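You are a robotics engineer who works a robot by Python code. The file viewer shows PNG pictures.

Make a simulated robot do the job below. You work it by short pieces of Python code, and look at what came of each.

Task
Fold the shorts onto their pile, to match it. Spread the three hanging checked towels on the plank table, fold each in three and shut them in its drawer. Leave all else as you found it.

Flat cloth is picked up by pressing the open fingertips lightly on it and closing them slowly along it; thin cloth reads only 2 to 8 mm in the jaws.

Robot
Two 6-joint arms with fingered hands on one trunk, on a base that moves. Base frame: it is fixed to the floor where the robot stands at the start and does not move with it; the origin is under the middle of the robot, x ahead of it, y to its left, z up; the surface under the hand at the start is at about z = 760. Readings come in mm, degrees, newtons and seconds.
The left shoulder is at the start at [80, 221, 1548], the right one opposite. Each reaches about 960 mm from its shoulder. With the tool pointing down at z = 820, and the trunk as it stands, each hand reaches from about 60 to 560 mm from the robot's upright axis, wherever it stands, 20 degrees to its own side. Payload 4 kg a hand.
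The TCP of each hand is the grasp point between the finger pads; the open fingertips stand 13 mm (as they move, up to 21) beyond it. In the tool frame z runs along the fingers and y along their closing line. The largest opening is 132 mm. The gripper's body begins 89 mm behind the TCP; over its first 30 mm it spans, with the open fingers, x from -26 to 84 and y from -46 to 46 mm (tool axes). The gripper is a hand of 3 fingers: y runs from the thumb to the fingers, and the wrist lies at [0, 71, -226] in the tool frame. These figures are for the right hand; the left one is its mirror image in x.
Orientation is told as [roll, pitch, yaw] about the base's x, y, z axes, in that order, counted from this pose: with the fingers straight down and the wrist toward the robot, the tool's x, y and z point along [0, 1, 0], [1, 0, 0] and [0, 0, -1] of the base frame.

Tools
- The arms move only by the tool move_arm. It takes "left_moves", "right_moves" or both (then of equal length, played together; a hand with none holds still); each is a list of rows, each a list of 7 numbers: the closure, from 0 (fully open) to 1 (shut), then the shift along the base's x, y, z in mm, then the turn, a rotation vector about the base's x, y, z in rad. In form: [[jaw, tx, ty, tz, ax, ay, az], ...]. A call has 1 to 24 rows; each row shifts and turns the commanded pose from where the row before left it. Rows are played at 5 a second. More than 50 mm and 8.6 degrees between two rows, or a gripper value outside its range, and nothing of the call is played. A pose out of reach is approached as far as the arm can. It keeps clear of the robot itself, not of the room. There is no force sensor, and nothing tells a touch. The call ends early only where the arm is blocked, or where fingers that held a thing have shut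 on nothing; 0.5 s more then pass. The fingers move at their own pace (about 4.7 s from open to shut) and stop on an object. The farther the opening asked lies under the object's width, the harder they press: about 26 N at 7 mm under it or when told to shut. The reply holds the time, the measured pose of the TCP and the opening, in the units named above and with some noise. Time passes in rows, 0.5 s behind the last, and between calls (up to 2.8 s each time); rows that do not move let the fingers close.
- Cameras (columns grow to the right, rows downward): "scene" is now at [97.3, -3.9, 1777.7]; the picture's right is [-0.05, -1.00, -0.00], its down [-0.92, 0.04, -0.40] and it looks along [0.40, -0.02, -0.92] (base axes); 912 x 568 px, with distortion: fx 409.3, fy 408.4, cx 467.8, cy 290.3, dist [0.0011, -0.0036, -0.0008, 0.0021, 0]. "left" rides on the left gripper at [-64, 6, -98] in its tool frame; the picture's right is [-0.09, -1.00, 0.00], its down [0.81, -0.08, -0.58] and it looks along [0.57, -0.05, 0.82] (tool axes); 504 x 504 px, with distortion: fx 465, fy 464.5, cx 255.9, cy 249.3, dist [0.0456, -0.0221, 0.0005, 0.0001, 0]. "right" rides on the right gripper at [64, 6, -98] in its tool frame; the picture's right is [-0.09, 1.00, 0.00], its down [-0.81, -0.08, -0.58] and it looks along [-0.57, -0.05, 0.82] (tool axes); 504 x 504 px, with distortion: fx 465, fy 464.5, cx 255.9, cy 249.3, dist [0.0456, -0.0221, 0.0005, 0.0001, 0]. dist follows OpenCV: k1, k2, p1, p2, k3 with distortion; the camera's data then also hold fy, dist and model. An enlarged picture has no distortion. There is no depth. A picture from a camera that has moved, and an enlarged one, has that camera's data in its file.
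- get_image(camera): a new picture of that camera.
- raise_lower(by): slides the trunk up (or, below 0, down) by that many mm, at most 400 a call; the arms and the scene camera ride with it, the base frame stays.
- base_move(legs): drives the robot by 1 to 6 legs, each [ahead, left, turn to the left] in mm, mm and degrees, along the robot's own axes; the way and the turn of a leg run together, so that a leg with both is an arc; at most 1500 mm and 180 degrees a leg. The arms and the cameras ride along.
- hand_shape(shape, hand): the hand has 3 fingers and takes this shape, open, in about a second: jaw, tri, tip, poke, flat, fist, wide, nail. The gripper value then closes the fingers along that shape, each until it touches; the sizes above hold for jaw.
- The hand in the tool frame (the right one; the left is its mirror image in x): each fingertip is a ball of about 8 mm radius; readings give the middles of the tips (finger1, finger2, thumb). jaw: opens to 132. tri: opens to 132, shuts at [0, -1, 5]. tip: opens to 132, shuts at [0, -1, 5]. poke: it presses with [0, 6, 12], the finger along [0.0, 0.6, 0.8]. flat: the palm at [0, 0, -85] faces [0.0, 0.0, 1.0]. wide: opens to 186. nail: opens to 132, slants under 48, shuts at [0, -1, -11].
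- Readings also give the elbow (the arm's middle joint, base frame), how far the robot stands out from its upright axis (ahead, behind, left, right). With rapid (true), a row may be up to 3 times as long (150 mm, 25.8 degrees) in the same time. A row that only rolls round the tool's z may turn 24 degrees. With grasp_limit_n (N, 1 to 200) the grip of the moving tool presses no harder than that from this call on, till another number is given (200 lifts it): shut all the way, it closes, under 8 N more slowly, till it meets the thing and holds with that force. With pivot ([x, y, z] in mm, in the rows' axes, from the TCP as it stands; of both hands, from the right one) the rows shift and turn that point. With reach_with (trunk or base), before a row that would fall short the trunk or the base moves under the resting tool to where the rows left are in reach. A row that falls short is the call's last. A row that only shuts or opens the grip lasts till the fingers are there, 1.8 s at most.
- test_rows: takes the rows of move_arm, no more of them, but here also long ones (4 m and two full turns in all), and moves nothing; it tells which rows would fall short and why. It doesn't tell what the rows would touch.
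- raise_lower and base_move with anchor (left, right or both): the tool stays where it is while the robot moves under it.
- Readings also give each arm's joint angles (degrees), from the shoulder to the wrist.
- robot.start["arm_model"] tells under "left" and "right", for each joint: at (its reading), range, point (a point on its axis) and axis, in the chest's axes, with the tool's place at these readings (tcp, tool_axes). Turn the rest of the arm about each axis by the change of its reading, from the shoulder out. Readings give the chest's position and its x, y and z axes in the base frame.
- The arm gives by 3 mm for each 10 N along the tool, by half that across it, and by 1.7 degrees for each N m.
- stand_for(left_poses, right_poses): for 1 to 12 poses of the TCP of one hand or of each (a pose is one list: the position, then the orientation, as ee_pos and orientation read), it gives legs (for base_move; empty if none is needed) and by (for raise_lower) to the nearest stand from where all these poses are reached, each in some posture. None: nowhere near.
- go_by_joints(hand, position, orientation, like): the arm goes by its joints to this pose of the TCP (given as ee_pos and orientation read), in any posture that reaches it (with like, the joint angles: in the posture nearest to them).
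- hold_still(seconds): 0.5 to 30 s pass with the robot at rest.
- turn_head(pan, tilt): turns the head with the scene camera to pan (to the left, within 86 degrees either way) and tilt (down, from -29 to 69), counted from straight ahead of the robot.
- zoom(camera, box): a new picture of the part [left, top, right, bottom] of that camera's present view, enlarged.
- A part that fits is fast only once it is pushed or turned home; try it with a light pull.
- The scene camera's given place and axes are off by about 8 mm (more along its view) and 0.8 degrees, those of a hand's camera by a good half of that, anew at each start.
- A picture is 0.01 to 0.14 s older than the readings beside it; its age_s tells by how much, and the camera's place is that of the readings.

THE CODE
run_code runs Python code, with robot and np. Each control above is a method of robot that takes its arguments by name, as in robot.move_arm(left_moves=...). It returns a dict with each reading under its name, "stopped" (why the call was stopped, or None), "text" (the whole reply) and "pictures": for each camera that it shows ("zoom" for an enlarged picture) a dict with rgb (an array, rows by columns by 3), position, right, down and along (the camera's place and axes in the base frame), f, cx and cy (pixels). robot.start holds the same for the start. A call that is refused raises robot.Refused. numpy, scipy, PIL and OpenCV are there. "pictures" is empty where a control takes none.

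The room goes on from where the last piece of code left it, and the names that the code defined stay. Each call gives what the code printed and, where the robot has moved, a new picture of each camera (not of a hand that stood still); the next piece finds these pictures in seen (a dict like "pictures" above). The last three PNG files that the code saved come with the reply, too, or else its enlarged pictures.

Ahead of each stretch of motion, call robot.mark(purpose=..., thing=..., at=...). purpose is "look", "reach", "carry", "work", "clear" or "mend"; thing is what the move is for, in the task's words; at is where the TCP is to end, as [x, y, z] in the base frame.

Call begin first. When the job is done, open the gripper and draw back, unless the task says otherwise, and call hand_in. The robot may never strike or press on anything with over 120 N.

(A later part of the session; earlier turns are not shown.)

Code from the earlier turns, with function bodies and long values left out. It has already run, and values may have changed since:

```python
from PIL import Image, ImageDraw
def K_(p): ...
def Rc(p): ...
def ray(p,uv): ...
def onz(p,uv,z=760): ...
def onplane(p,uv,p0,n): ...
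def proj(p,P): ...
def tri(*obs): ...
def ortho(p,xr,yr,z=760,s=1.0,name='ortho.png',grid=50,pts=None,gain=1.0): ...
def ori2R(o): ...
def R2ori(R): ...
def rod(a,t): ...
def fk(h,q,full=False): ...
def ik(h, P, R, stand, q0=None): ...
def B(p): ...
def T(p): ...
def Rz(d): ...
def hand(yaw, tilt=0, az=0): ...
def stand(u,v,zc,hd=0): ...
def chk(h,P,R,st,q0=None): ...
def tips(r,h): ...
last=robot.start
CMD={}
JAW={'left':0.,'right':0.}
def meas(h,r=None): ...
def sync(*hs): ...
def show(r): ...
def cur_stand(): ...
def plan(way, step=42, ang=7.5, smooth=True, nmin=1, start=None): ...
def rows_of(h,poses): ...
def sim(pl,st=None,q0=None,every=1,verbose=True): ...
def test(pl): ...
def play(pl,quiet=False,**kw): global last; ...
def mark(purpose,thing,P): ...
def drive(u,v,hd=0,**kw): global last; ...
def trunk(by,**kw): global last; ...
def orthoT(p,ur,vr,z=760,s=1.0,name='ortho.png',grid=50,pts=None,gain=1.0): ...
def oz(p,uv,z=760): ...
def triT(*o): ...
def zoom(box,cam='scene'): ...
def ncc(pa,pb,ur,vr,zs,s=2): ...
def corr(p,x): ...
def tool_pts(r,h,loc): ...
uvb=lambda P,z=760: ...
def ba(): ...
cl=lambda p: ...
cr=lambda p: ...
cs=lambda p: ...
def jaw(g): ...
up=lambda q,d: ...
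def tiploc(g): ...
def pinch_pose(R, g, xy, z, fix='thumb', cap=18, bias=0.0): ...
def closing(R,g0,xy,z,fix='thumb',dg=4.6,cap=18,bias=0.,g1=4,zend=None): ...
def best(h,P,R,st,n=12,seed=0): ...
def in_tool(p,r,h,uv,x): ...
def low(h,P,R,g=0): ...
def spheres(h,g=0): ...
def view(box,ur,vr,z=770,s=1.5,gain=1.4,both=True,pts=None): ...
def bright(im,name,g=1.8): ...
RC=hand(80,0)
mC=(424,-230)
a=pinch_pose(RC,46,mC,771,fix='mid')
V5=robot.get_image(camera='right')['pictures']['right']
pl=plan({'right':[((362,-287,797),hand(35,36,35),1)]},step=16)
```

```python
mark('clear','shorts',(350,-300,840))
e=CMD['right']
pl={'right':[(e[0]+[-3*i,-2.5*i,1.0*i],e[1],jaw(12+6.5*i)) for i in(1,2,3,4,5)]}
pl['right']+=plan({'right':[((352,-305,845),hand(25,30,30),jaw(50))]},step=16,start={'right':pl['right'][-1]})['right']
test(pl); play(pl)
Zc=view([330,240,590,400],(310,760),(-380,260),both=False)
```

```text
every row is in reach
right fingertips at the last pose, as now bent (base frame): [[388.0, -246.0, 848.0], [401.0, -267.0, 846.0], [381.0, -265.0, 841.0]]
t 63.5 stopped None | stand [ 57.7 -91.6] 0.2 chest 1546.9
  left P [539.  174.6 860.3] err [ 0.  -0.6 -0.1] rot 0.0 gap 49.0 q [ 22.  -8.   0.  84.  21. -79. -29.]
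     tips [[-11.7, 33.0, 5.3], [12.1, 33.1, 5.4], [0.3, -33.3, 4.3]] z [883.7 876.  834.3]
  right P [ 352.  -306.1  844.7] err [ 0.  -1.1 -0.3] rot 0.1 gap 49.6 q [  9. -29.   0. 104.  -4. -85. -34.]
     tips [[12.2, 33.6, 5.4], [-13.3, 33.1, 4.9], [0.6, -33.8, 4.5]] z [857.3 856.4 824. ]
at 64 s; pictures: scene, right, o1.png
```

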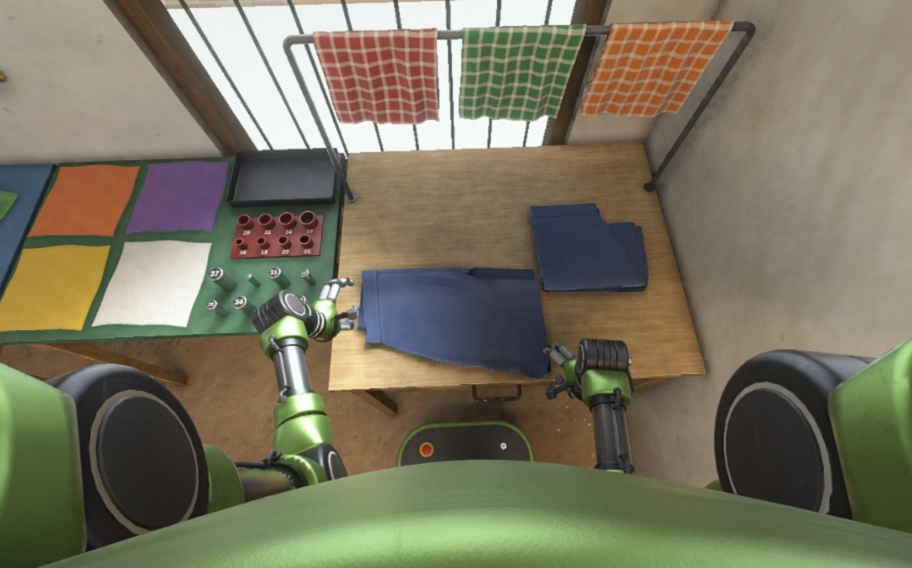

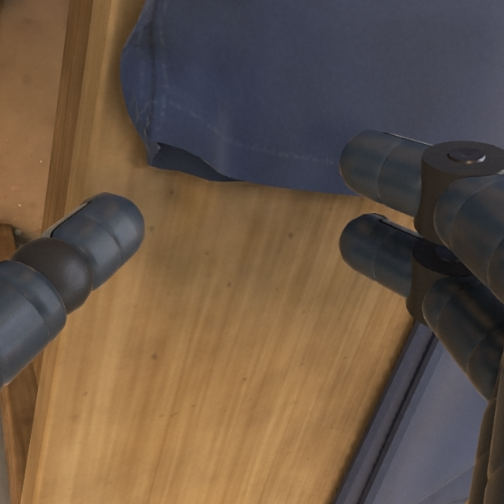

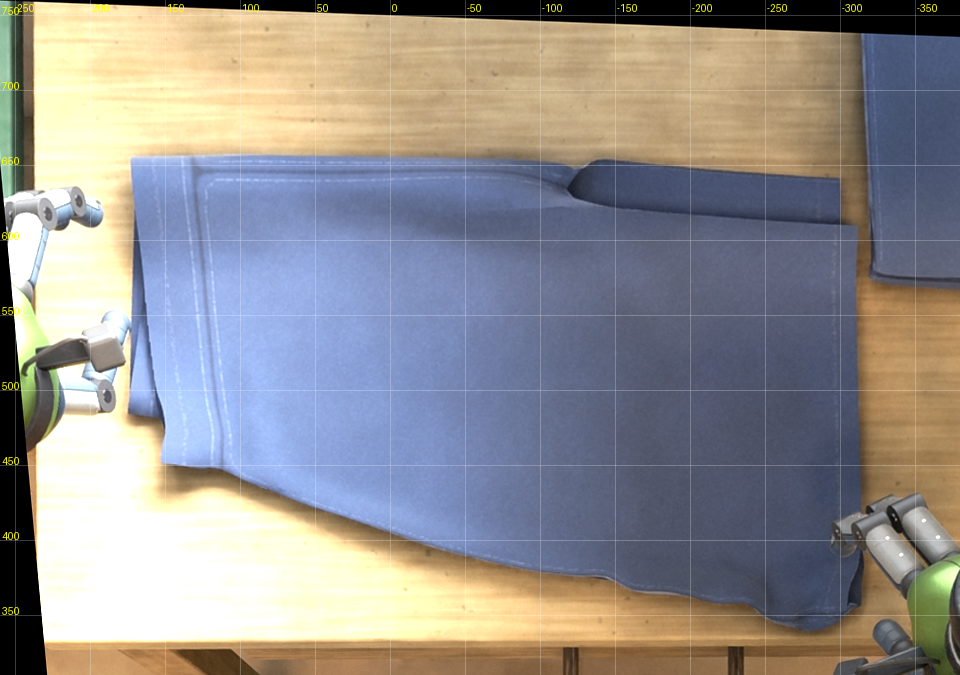

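```python
RLs=hand(90,0); RRs=hand(-90,0)
pl=plan({'left':[((553,22,885),RLs,jaw(50))],'right':[((533,-262,885),RRs,jaw(50))]})
res=sim(pl,every=6); test(pl)
st=stand(100,-25,1480)
for h,P,R in[('left',(595,88,783),RLs),('left',(625,100,783),RLs),('right',(575,-195,783),RRs),('right',(603,-183,783),RRs),('right',(500,135,783),hand(-90,10)),('left',(645,135,783),RLs)]:
    print(h,P,*[np.round(x) for x in chk(h,P,R,st,res[h][0])])
```

```text
left 0 [540. 166. 862.] q [ 20.  -8.  86.  21. -80. -20.] e 0 jump 8 elb [ 120.  125. 1170.] wr [ 427.  235. 1060.]
left 6 [545. 108. 871.] q [  5.  -5.  88.  27. -87.  30.] e 0 jump 8 elb [ 139.  130. 1170.] wr [ 473.  160. 1092.]
left 12 [550.  51. 880.] q [ -3.   3.  83.  36. -86.  72.] e 0 jump 7 elb [ 189.  127. 1174.] wr [ 526.  110. 1109.]
left 15 [553.  22. 885.] q [ -5.   6.  78.  40. -83.  90.] e 0 jump 6 elb [ 214.  123. 1179.] wr [ 550.   94. 1111.]
right 0 [ 363. -302.  848.] q [  6. -27. 103.  -1. -89. -25.] e 0 jump 9 elb [   1. -297. 1195.] wr [ 322. -332. 1079.]
right 6 [ 431. -286.  862.] q [   2.  -14.   97.   18. -101.   22.] e 0 jump 8 elb [  80. -310. 1174.] wr [ 415. -322. 1096.]
right 12 [ 499. -270.  878.] q [  3.  -2.  88.  35. -96.  65.] e 0 jump 7 elb [ 158. -313. 1171.] wr [ 496. -327. 1107.]
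right 15 [ 533. -262.  885.] q [  3.   3.  82.  40. -88.  85.] e 0 jump 6 elb [ 192. -314. 1175.] wr [ 530. -331. 1111.]
every row is in reach
left fingertips at the last pose, as now bent (base frame): [[554.0, 122.0, 879.0], [531.0, 119.0, 878.0], [550.0, 54.0, 880.0]]
right fingertips at the last pose, as now bent (base frame): [[576.0, -229.0, 880.0], [553.0, -232.0, 880.0], [557.0, -164.0, 881.0]]
left (595, 88, 783) [ -5.   8.   0.  70.  41. -78.  86.] 0.0 [ 266.  189. 1114.] [ 592.  160. 1009.]
left (625, 100, 783) [ -3.  13.   0.  64.  41. -78.  84.] 0.0 [ 298.  190. 1124.] [ 622.  172. 1009.]
right (575, -195, 783) [  3.   4.   0.  75.  40. -84.  81.] 0.0 [ 243. -248. 1110.] [ 572. -264. 1009.]
right (603, -183, 783) [  1.   9.   0.  69.  41. -82.  82.] 0.0 [ 273. -247. 1116.] [ 600. -252. 1009.]
right (500, 135, 783) [-48.   8.   0.  69.  28. -44. 120.] 0.0 [ 239. -176. 1115.] [ 458.   66. 1005.]
left (645, 135, 783) [  1.  17.   0.  59.  41. -80.  79.] 0.0 [ 321.  200. 1132.] [ 642.  207. 1009.]
at 64 s; pictures: scene
```

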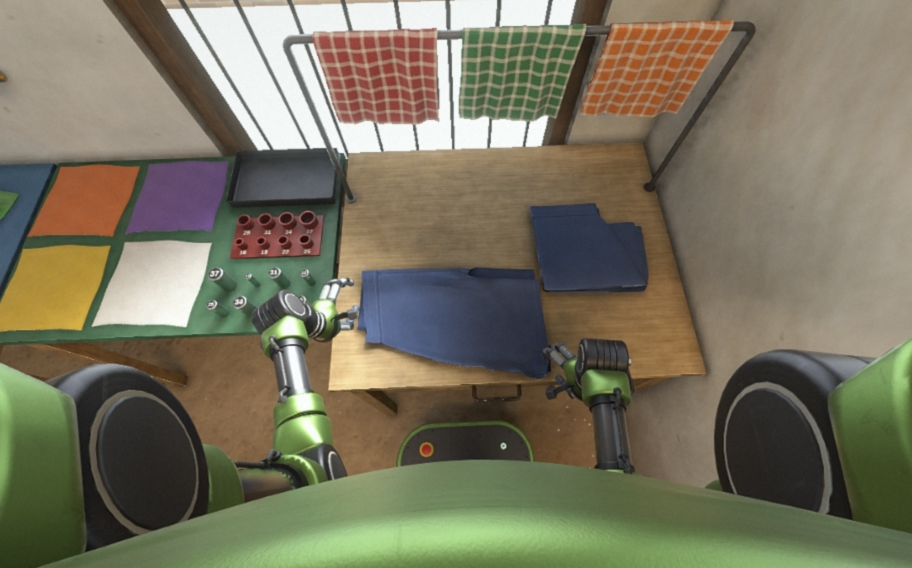

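```python
mark('reach','shorts',(585,85,779))
play(pl,quiet=True)
drive(100,-25); trunk(-67)
aL=pinch_pose(RLs,50,(585,85),765.5,fix='mid'); aR=pinch_pose(RRs,50,(568,-195),765.5,fix='mid')
play(plan({'left':[up(aL,12),aL],'right':[up(aR,12),aR]},step=12))
```

```text
t 69.3 stopped None | stand [ 99.3 -26.6] 0.2 chest 1546.9
  left P [594.   85.1 884.9] err [0. 0. 0.] rot 0.0 gap 49.0 q [ -5.   7.   0.  78.  40. -83.  91.]
     tips [[-11.7, 33.0, 5.3], [12.1, 33.1, 5.4], [0.3, -33.3, 4.3]] z [879.6 879.6 880.5]
  right P [ 573.2 -199.3  884.4] err [0. 0. 0.] rot 0.0 gap 49.8 q [  3.   3.   0.  83.  40. -89.  85.]
     tips [[12.2, 33.6, 5.4], [-13.3, 33.1, 4.9], [0.6, -33.8, 4.5]] z [879.  879.5 879.9]
t 70.7 stopped None | stand [ 99.4 -26.6] 0.2 chest 1479.5
  left P [595.1  86.4 818.4] err [0. 0. 0.] rot 0.0 gap 49.0 q [ -5.   6.   0.  79.  40. -83.  91.]
     tips [[-11.7, 33.0, 5.3], [12.1, 33.1, 5.4], [0.3, -33.3, 4.3]] z [813.1 813.  814.1]
  right P [ 574.3 -198.2  817.6] err [0. 0. 0.] rot 0.0 gap 49.8 q [  3.   3.   0.  83.  40. -89.  85.]
     tips [[12.2, 33.6, 5.4], [-13.3, 33.1, 4.9], [0.6, -33.8, 4.5]] z [812.3 812.8 813. ]
t 72.0 stopped None | stand [ 99.5 -26.6] 0.2 chest 1479.7
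  left P [584.9  85.8 778.8] err [-0.1  0.2  0.8] rot 0.3 gap 49.4 q [ -6.   6.   0.  72.  40. -77.  87.]
     tips [[-11.7, 33.0, 5.3], [11.7, 32.8, 5.7], [0.3, -33.3, 4.3]] z [774.3 773.7 773.8]
  right P [ 568.1 -195.3  778.5] err [0.1 0.2 0.5] rot 0.3 gap 49.8 q [  2.   4.   0.  76.  39. -83.  81.]
     tips [[12.2, 33.6, 5.4], [-13.3, 33.1, 4.9], [0.6, -33.8, 4.5]] z [773.6 774.1 773.5]
at 72 s; pictures: scene, right, left
```

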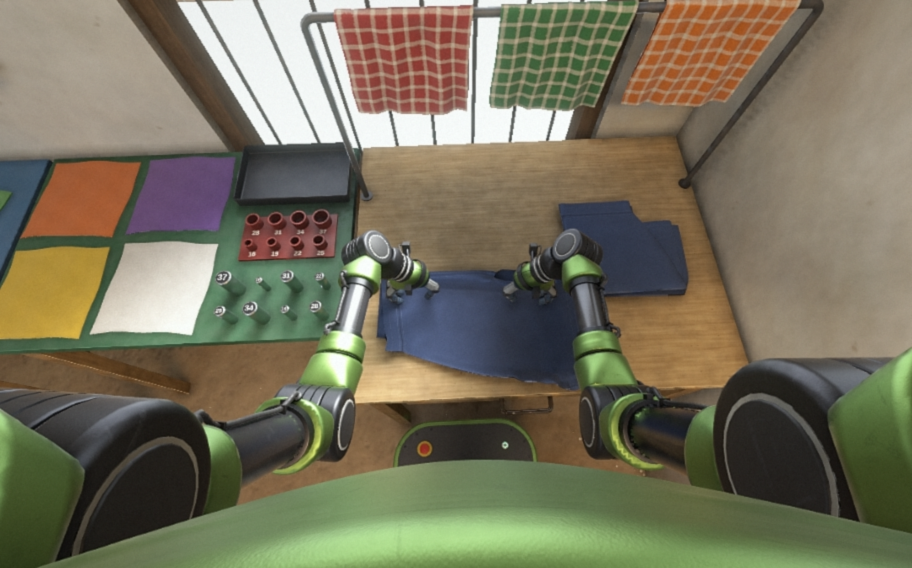

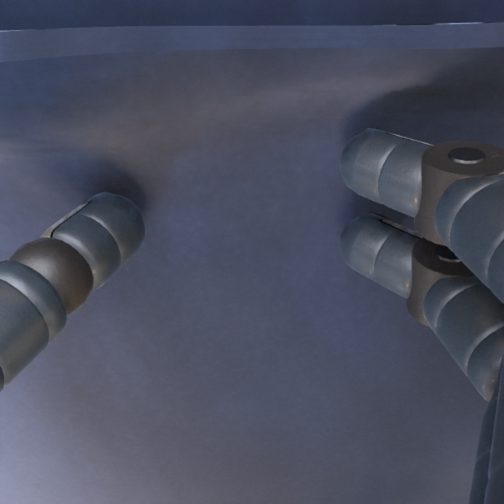

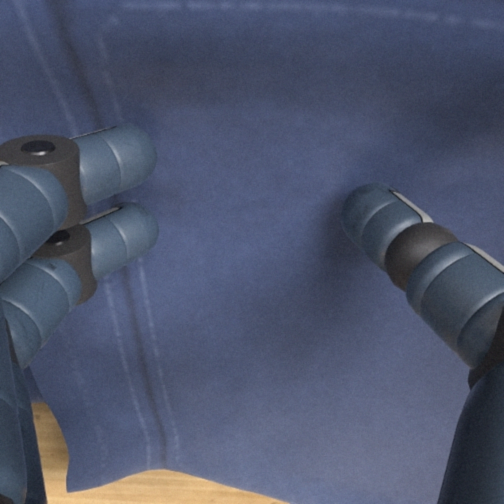

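```python
mark('work','shorts',(613,96,778))
d=np.array([28,11,0.])
play(plan({h:[(CMD[h][0]+d,CMD[h][1],JAW[h])] for h in('left','right')},step=6))
Zc=view([350,245,620,410],(310,760),(-380,260),both=False)
```

```text
t 73.7 stopped None | stand [ 99.4 -26.6] 0.2 chest 1479.6
  left P [612.5  95.9 778.4] err [-0.5 -0.6  0.4] rot 0.2 gap 50.4 q [ -4.  11.   0.  66.  40. -77.  85.]
     tips [[-11.7, 33.0, 5.3], [11.7, 32.8, 5.7], [0.3, -33.3, 4.3]] z [773.9 773.4 773.3]
  right P [ 595.2 -184.5  778.4] err [-0.8 -0.   0.4] rot 0.3 gap 49.2 q [  1.   8.   0.  70.  40. -81.  82.]
     tips [[12.2, 33.6, 5.4], [-11.7, 32.8, 5.9], [0.6, -33.8, 4.5]] z [773.5 773.1 773.3]
at 74 s; pictures: scene, right, left, o1.png
```

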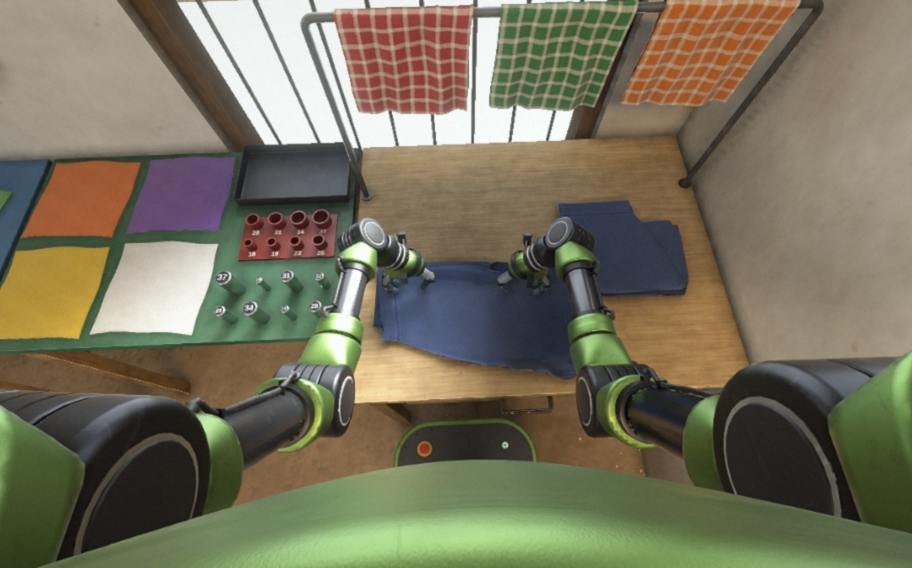

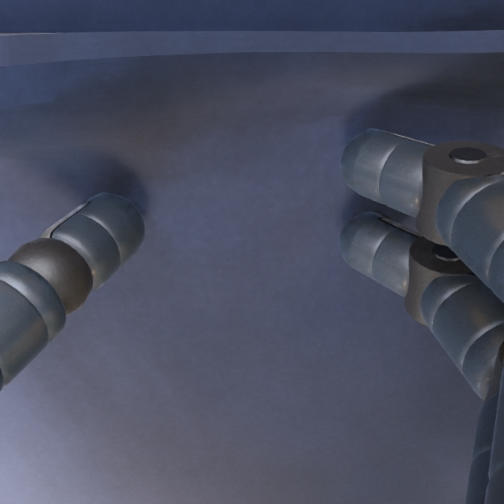

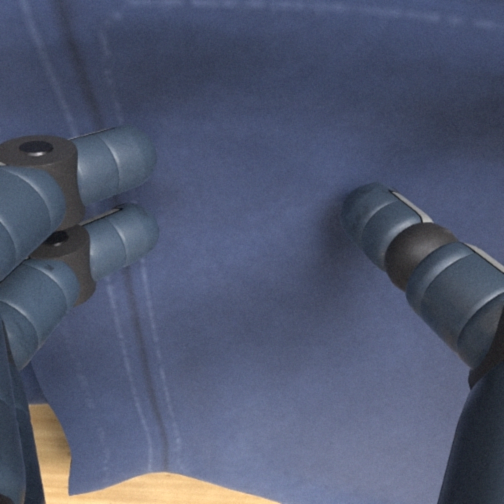

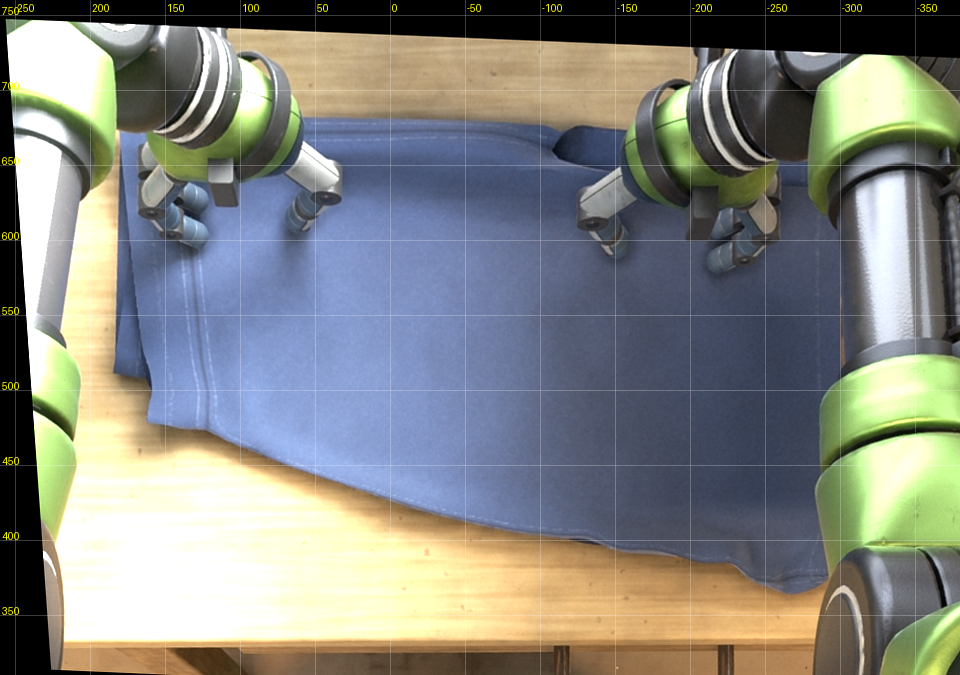

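```python
RL2=hand(90,0); RR2=hand(-90,15,0)
mL=(650,136); mR=(528,138)
aL=pinch_pose(RL2,48,mL,763.5,fix='mid'); aR=pinch_pose(RR2,48,mR,762.5,fix='mid',bias=1.5)
for q in(aL,aR): print(q[0],(q[0]+tiploc(48)@q[1].T).ravel())
pl=plan({'left':[up((CMD['left'][0]+[3,3,0],RL2,jaw(50)),22),up((aL[0]+[-12,-12,0],RL2,jaw(48)),38),up(aL,30)],
         'right':[up((CMD['right'][0]+[-5,20,0],RRs,jaw(50)),30),((535,20,835),hand(-90,12),jaw(48)),up(aR,30)]})
sim(pl,every=20); test(pl)
def hh(pl):
    m=1e9
    for a,b in zip(pl['left'],pl['right']):
        ca,ra=spheres('left',132*(1-a[2]));cb,rb=spheres('right',132*(1-b[2]))
        A=np.array(a[0],float)+ca@a[1].T;Bb=np.array(b[0],float)+cb@b[1].T
        m=min(m,(np.linalg.norm(A[:,None]-Bb[None],axis=2)-ra[:,None]-rb[None]).min())
    return round(m)
print('hand-hand',hh(pl))
```

```text
[650.  136.5 776. ] [638.  168.4 771.5 662.  168.4 771.5 650.  103.6 771.5]
[526.8 137.8 776.4] [539.8 106.  777.4 516.6 105.4 771.2 527.8 170.3 769.8]
left 0 [616. 100. 800.] q [ -3.  11.  70.  41. -81.  86.] e 0 jump 4 elb [ 282.  189. 1118.] wr [ 613.  172. 1026.]
left 8 [650. 137. 806.] q [  1.  16.  64.  39. -83.  83.] e 0 jump 2 elb [ 317.  198. 1131.] wr [ 647.  204. 1033.]
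right 0 [ 591. -163.  809.] q [ -2.   6.  78.  40. -84.  87.] e 0 jump 8 elb [ 251. -244. 1111.] wr [ 587. -232. 1034.]
right 8 [527. 138. 806.] q [-49.  11.  70.  18. -47. 125.] e 0 jump 9 elb [ 249. -163. 1120.] wr [ 465.   89. 1030.]
every row is in reach
left fingertips at the last pose, as now bent (base frame): [[637.0, 248.0, 800.0], [613.0, 245.0, 800.0], [633.0, 180.0, 800.0]]
right fingertips at the last pose, as now bent (base frame): [[523.0, 169.0, 808.0], [501.0, 166.0, 800.0], [504.0, 234.0, 799.0]]
hand-hand 21
at 74 s; pictures: scene
```

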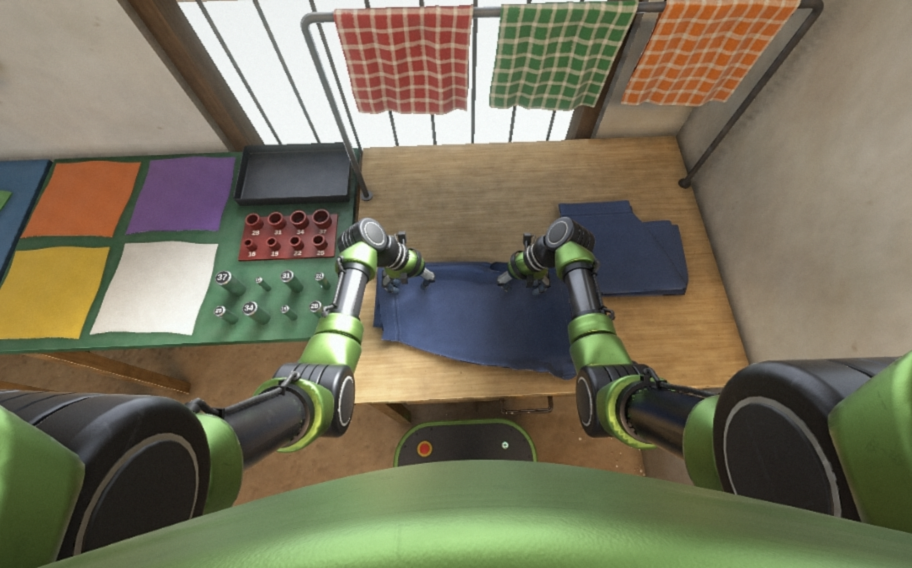

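```python
pl={h:[up((CMD[h][0],CMD[h][1],JAW[h]),10)]+pl[h] for h in pl}
mark('reach','shorts',aL[0])
play(pl)
for h,c in(('left',cl),('right',cr)):
    q={'left':aL,'right':aR}[h]
    orthoT(c(seen[h]),(q[0][0]-80,q[0][0]+60),(60,220),z=770,s=3,name='o_%s.png'%h,grid=20,gain=1.3,pts=q[0]+tiploc(48)@q[1].T)
```

```text
t 77.1 stopped None | stand [ 99.4 -26.6] 0.2 chest 1479.5
  left P [650.  137.3 804.9] err [ 0.   0.8 -1.1] rot 0.3 gap 47.9 q [  1.  16.   0.  64.  39. -83.  83.]
     tips [[-11.9, 32.8, 5.6], [11.7, 33.0, 5.9], [0.3, -33.3, 4.3]] z [799.9 799.6 800. ]
  right P [527.3 138.6 806. ] err [ 0.5  0.8 -0.4] rot 0.3 gap 48.8 q [-49.  11.   0.  71.  18. -47. 125.]
     tips [[12.0, 32.1, 5.3], [-11.9, 32.0, 5.2], [0.6, -33.8, 4.5]] z [806.8 800.7 798.9]
at 77 s; pictures: scene, right, left, o_left.png, o_right.png
```

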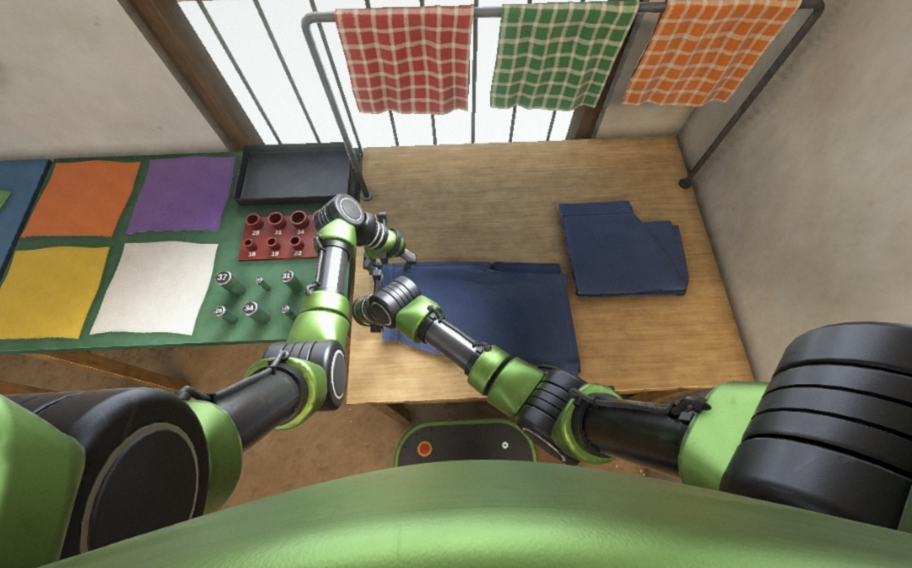

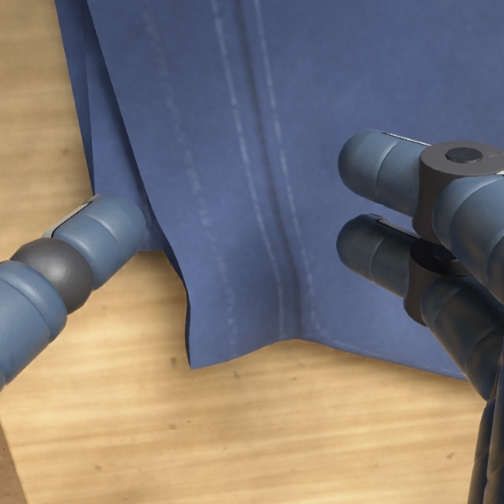

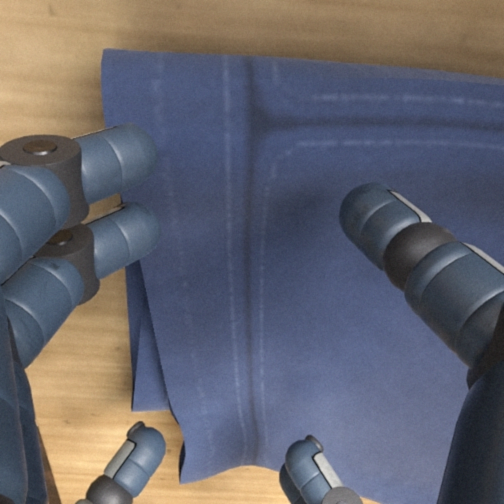

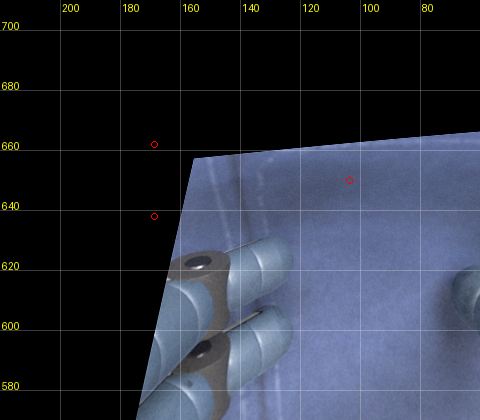

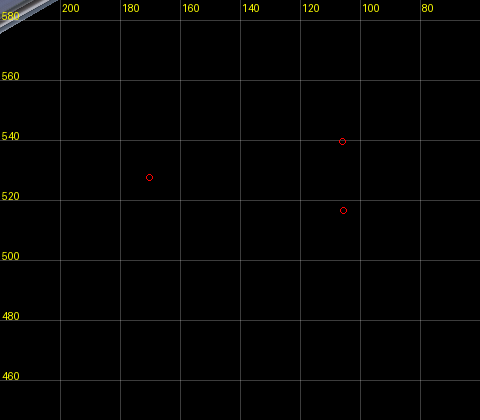

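```python
def pic(c): return {'left':cl,'right':cr,'scene':cs}[c](robot.get_image(camera=c)['pictures'][c])
for h in('left','right'):
    q={'left':aL,'right':aR}[h]
    orthoT(pic(h),(q[0][0]-80,q[0][0]+60),(60,220),z=769,s=3,name='o_%s.png'%h,grid=20,gain=1.3,pts=q[0]+tiploc(48)@q[1].T)
```

```text
at 77 s; pictures: o_left.png, o_right.png
```

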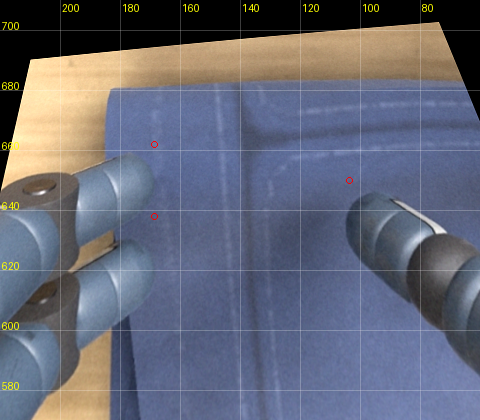

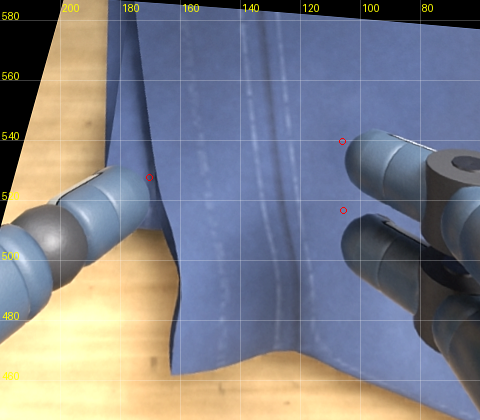

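```python
mL=(651,140); mR=(529,142)
aL=pinch_pose(RL2,48,mL,763,fix='mid'); aR=pinch_pose(RR2,48,mR,762,fix='mid',bias=2)
play(plan({'left':[aL],'right':[aR]},step=9))
V6={h:pic(h) for h in('left','right')}
play({'left':closing(RL2,48,mL,763,fix='mid',zend=761),'right':closing(RR2,48,mR,762,fix='mid',bias=2,zend=760.5,cap=12)})
Image.fromarray(np.hstack([V6['right']['rgb'],V6['left']['rgb']])).save('o1.png')
```

```text
t 78.5 stopped None | stand [ 99.4 -26.6] 0.2 chest 1479.8
  left P [651.  140.5 777.8] err [-0.  -0.   2.3] rot 0.3 gap 48.3 q [  1.  18.   0.  56.  40. -78.  78.]
     tips [[-11.8, 32.5, 4.9], [11.6, 31.9, 6.4], [0.3, -33.3, 4.3]] z [773.4 771.9 773. ]
  right P [528.5 142.4 778.8] err [0.6 0.6 2.9] rot 0.5 gap 48.3 q [-49.  13.   0.  62.  19. -42. 123.]
     tips [[12.0, 32.1, 5.3], [-11.9, 32.0, 5.2], [0.4, -33.3, 3.9]] z [779.7 773.6 772.1]
t 81.3 stopped None | stand [ 99.4 -26.6] 0.2 chest 1479.6
  left P [650.9 140.3 774.9] err [-0.1 -0.   1.4] rot 0.3 gap 16.1 q [ -0.  18.   0.  56.  37. -77.  80.]
     tips [[-11.7, 10.7, 3.1], [12.3, 10.1, 2.3], [0.8, -9.9, 0.9]] z [772.6 773.2 773.3]
  right P [529.1 142.1 775.7] err [ 1.3 -0.2  1.3] rot 0.3 gap 15.0 q [-51.  17.   0.  57.  11. -45. 129.]
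     tips [[11.7, 9.8, 3.2], [-11.4, 11.3, 2.7], [-0.5, -7.0, 0.8]] z [777.7 772.7 773.3]
at 81 s; pictures: scene, right, left, o1.png
```

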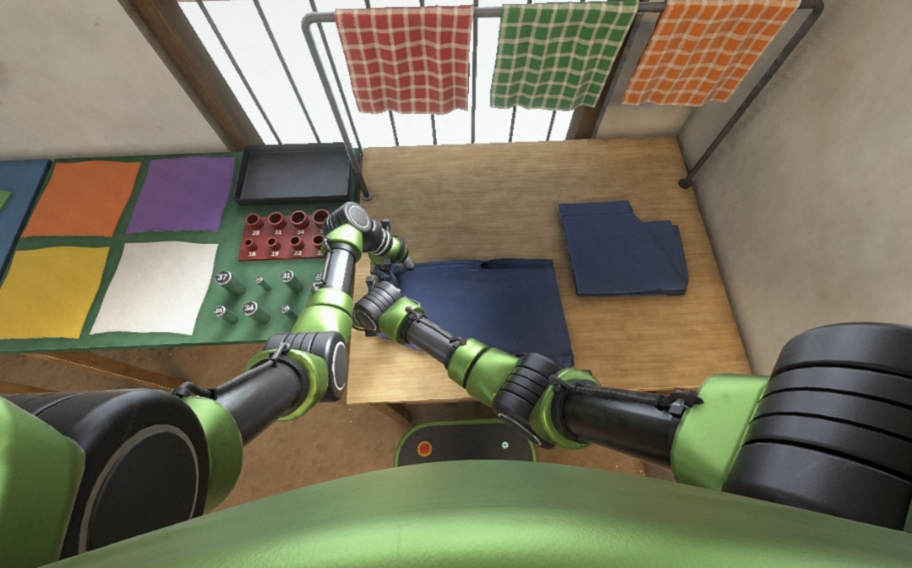

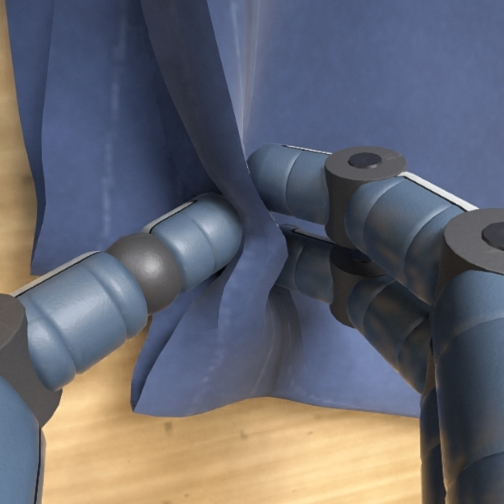

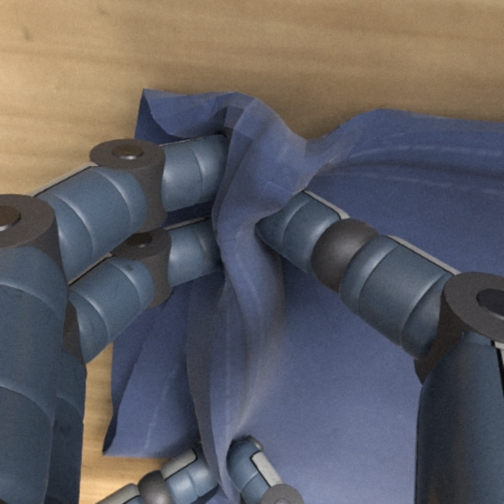

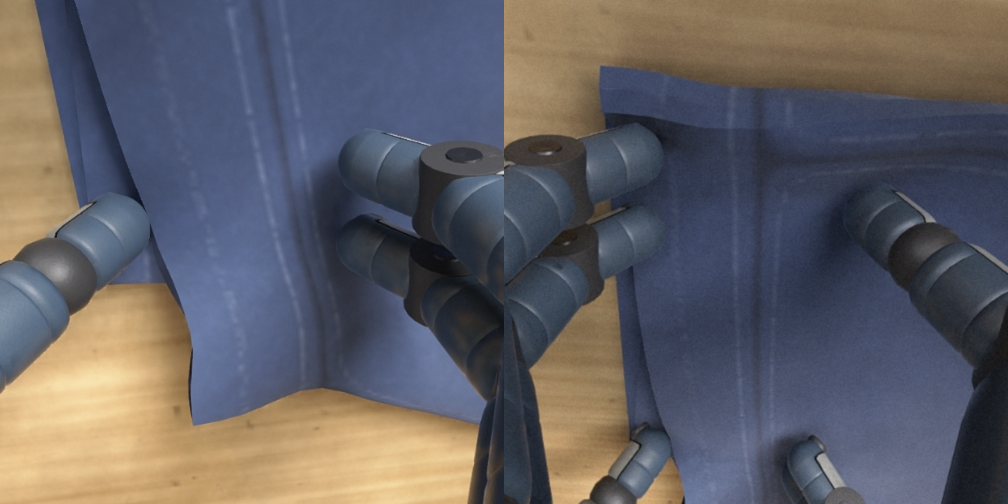

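```python
p=pic('right'); print('low corner now',oz(p,(32,274),764),oz(p,(7,0),764),'before',oz(V6['right'],(35,0),764))
q=pic('left'); print(oz(q,(104,453),764),oz(q,(112,350),764))
Zc=view([350,235,620,410],(310,760),(-380,260),both=False)
bright(zoom([60,60,400,400],'right')['rgb'],'o2.png',1.5)
bright(zoom([80,230,354,504],'left')['rgb'],'o3.png',1.5)
```

```text
low corner now [520.2 197.8 764. ] [584.3 187.3 764. ] before [585.  185.5 764. ]
[510.6 196.7 764. ] [579.7 187.3 764. ]
at 81 s; pictures: o1.png, o2.png, o3.png
```

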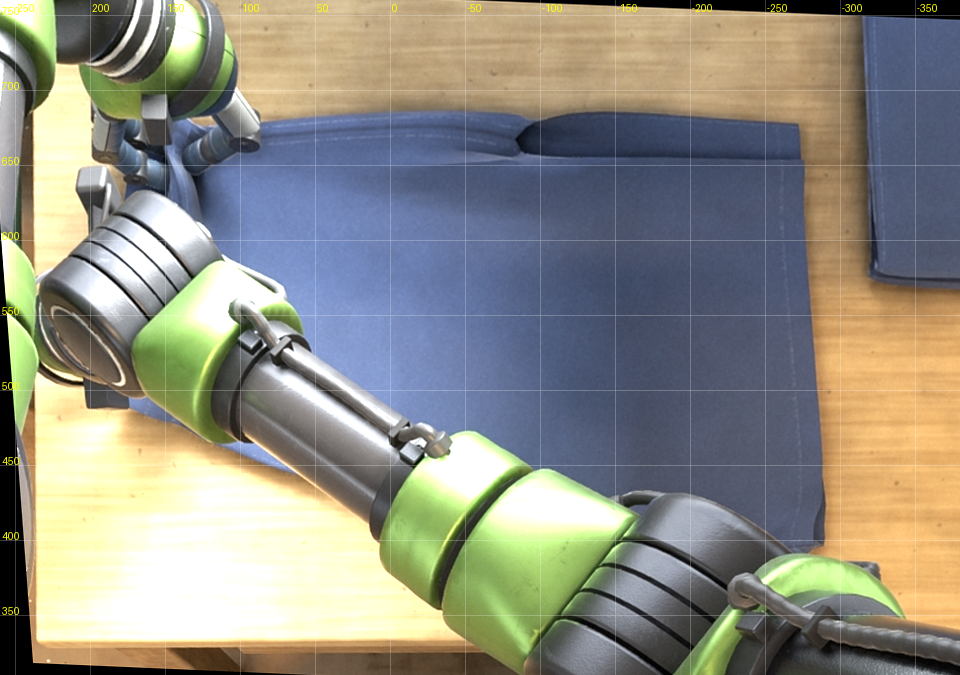

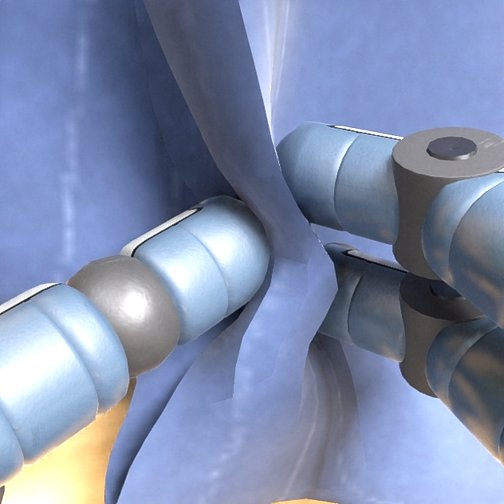

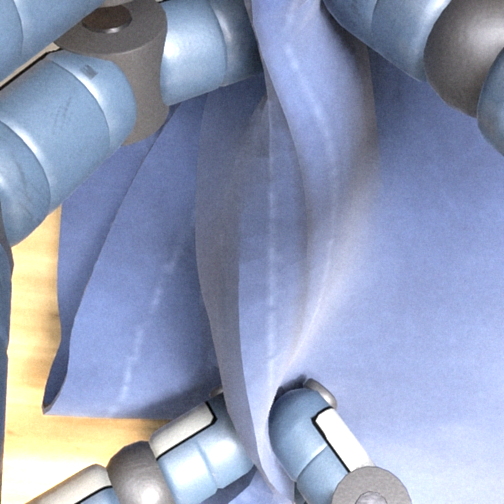

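```python
fR=(533,118)
aR=pinch_pose(RR2,54,fR,761.5,fix='fingers',bias=3.5); print(aR[0],(aR[0]+tiploc(54)@aR[1].T).ravel())
e=CMD['right']
pl=plan({'right':[up(aR,10)]},nmin=8,start={'right':(e[0]+[0,0,7],e[1],jaw(15))})
pl['right']=[(e[0]+[0,0,7],e[1],jaw(18))]+[(p,r,jaw(min(54,18+6*(i+1)))) for i,(p,r,j) in enumerate(pl['right'])]+[up(aR,4),aR]
test(pl)
mark('mend','shorts',aR[0])
play(pl)
```

```text
[531.7 153.1 775.4] [544.6 118.3 777.4 521.4 117.7 771.2 532.6 188.5 767.8]
every row is in reach
right fingertips at the last pose, as now bent (base frame): [[523.0, 207.0, 776.0], [500.0, 203.0, 770.0], [509.0, 223.0, 774.0]]
t 84.2 stopped None | stand [ 99.4 -26.6] 0.2 chest 1479.7
  left P [651.1 140.1 774.9] err [ 0.1 -0.1  1.4] rot 0.3 gap 16.0 q [ -0.  18.   0.  56.  37. -77.  80.]
     tips [[-11.7, 10.7, 3.1], [12.3, 9.2, 3.4], [0.8, -9.9, 0.9]] z [772.6 772.1 773.3]
  right P [532.5 154.5 778.8] err [0.9 1.3 3.4] rot 0.3 gap 52.6 q [-50.  16.   0.  59.  18. -41. 124.]
     tips [[12.0, 35.0, 4.8], [-12.4, 34.4, 5.1], [-0.2, -35.2, 4.2]] z [781.1 774.4 770.9]
at 84 s; pictures: scene, right
```

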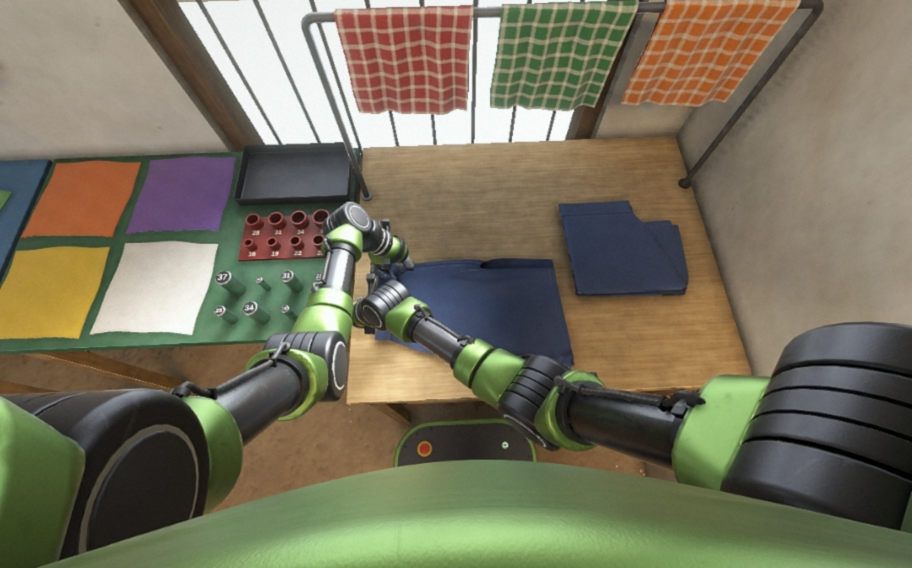

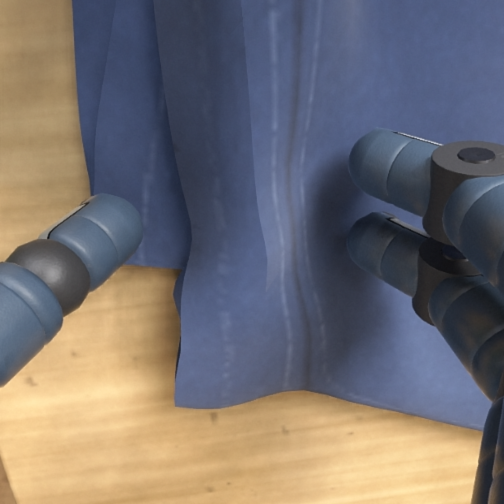

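```python
play({'right':closing(RR2,54,(533,120),761.3,fix='fingers',bias=2.8,zend=760,cap=16)})
bright(zoom([80,230,354,504],'left')['rgb'],'o3.png',1.5)
```

```text
t 87.2 stopped None | stand [ 99.5 -26.6] 0.2 chest 1479.6
  left P [651.  140.3 774.9] err [-0.  -0.   1.4] rot 0.2 gap 16.0 q [ -0.  18.   0.  56.  37. -77.  80.]
     tips [[-11.7, 10.7, 3.1], [12.3, 9.2, 3.4], [0.8, -9.9, 0.9]] z [772.5 772.1 773.4]
  right P [532.6 132.  775. ] err [1.  1.2 1.2] rot 0.1 gap 14.4 q [-51.  18.   0.  56.   8. -48. 130.]
     tips [[12.2, 9.4, 3.2], [-12.3, 9.7, 2.8], [-0.2, -6.8, -1.2]] z [777.6 772.1 774.2]
at 87 s; pictures: scene, right, o3.png
```

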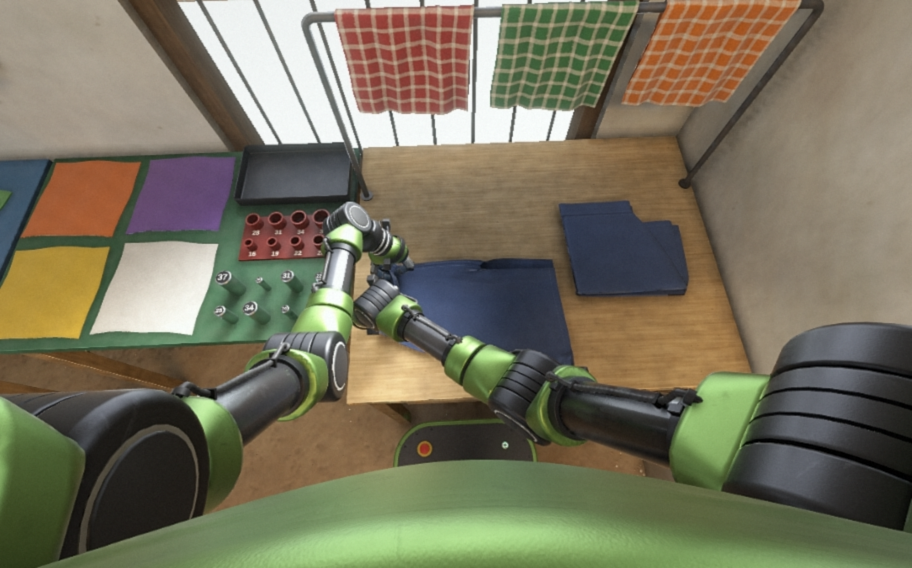

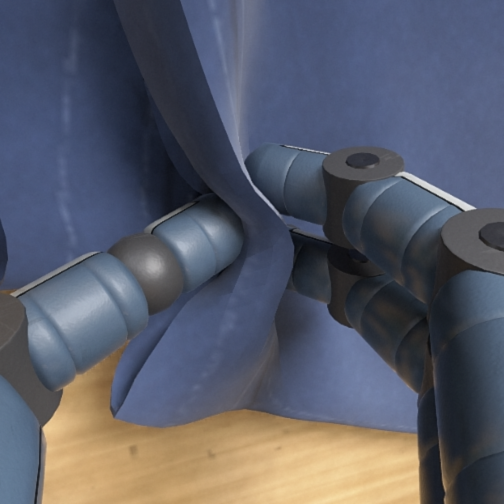

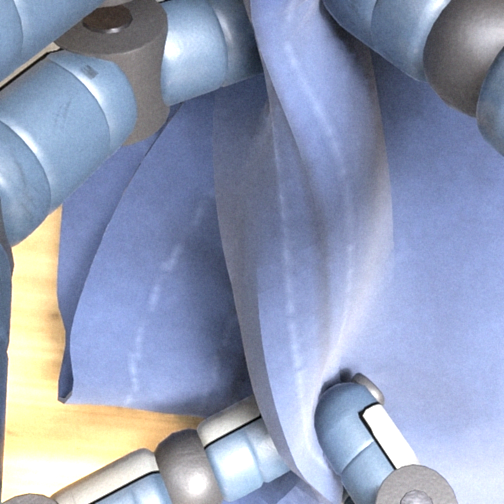

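```python
aR=pinch_pose(RR2,60,(545,112),762,fix='fingers',bias=2.5)
e=CMD['right']; l=CMD['left']
pl=plan({'right':[up(aR,20)]},nmin=8,start={'right':(e[0]+[0,0,7],e[1],jaw(15))})
pl['right']=[(e[0]+[0,0,7],e[1],jaw(18))]+[(p,r,jaw(min(60,18+6*(i+1)))) for i,(p,r,j) in enumerate(pl['right'])]
n=len(pl['right'])
pl['left']=[(l[0]+[0,0,52*np.clip((i-1)/(n-2),0,1)],l[1],1) for i in range(n)]
print(hh(pl)); test(pl)
mark('mend','shorts',up(aR,20)[0])
play(pl)
```

```text
15
every row is in reach
left fingertips at the last pose, as now bent (base frame): [[640.0, 230.0, 822.0], [616.0, 225.0, 822.0], [630.0, 207.0, 824.0]]
right fingertips at the last pose, as now bent (base frame): [[535.0, 207.0, 797.0], [512.0, 203.0, 791.0], [521.0, 221.0, 796.0]]
t 90.3 stopped None | stand [ 99.4 -26.6] 0.2 chest 1479.5
  left P [650.3 140.7 824. ] err [-0.7  0.4 -1.5] rot 0.2 gap 13.7 q [ -0.  15.   0.  69.  36. -85.  86.]
     tips [[-11.2, 10.9, 3.9], [12.3, 9.2, 3.4], [-0.5, -8.6, 0.5]] z [820.9 821.2 822.9]
  right P [543.9 150.9 796.1] err [0.2 0.8 0.2] rot 0.2 gap 59.7 q [-48.  15.   0.  63.  19. -45. 123.]
     tips [[11.4, 36.5, 5.6], [-11.8, 38.2, 5.4], [0.3, -39.6, 3.7]] z [797.1 791.5 788.9]
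at 90 s; pictures: scene, right, left
```

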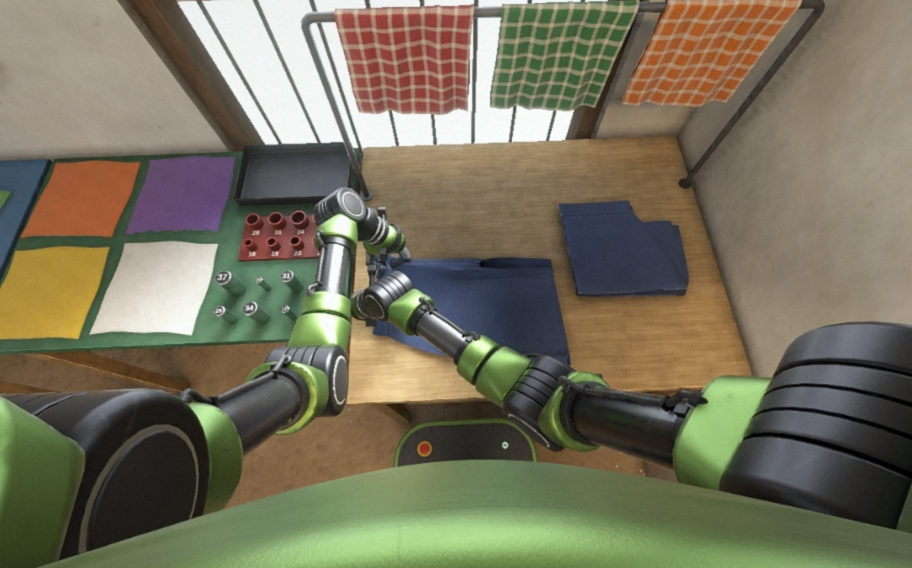

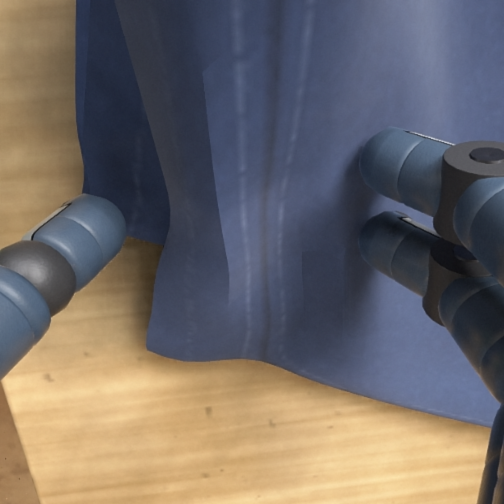

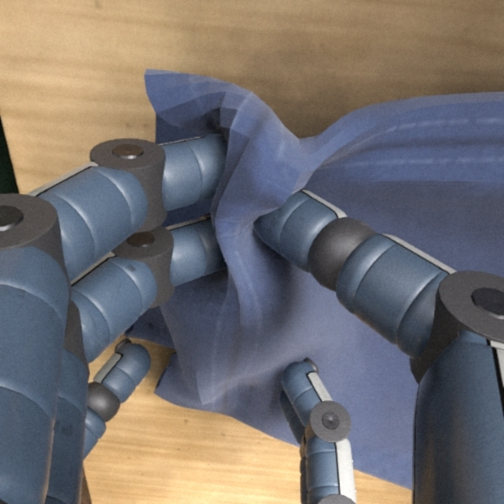

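```python
Za_=cr(zoom([0,0,330,330],'right')); Zb_=cl(zoom([80,230,300,450],'left'))
bright(Za_['rgb'],'o1.png',1.6); bright(Zb_['rgb'],'o2.png',1.6)
Zs=cs(zoom([345,250,445,360])); bright(Zs['rgb'],'o3.png',1.6)
p=pic('right')
for z in(764,775): print(z,oz(p,(128,238),z),oz(p,(165,246),z),oz(p,(84,180),z),oz(p,(78,60),z),oz(p,(77,0),z))
```

```text
764 [533.8 187.5 764. ] [529.8 176.1 764. ] [553.8 197.3 764. ] [587.5 191.7 764. ] [602.3 188.7 764. ]
775 [537.1 184.8 775. ] [533.4 174.3 775. ] [555.6 193.9 775. ] [586.9 188.7 775. ] [600.5 185.9 775. ]
at 90 s; pictures: o1.png, o2.png, o3.png
```

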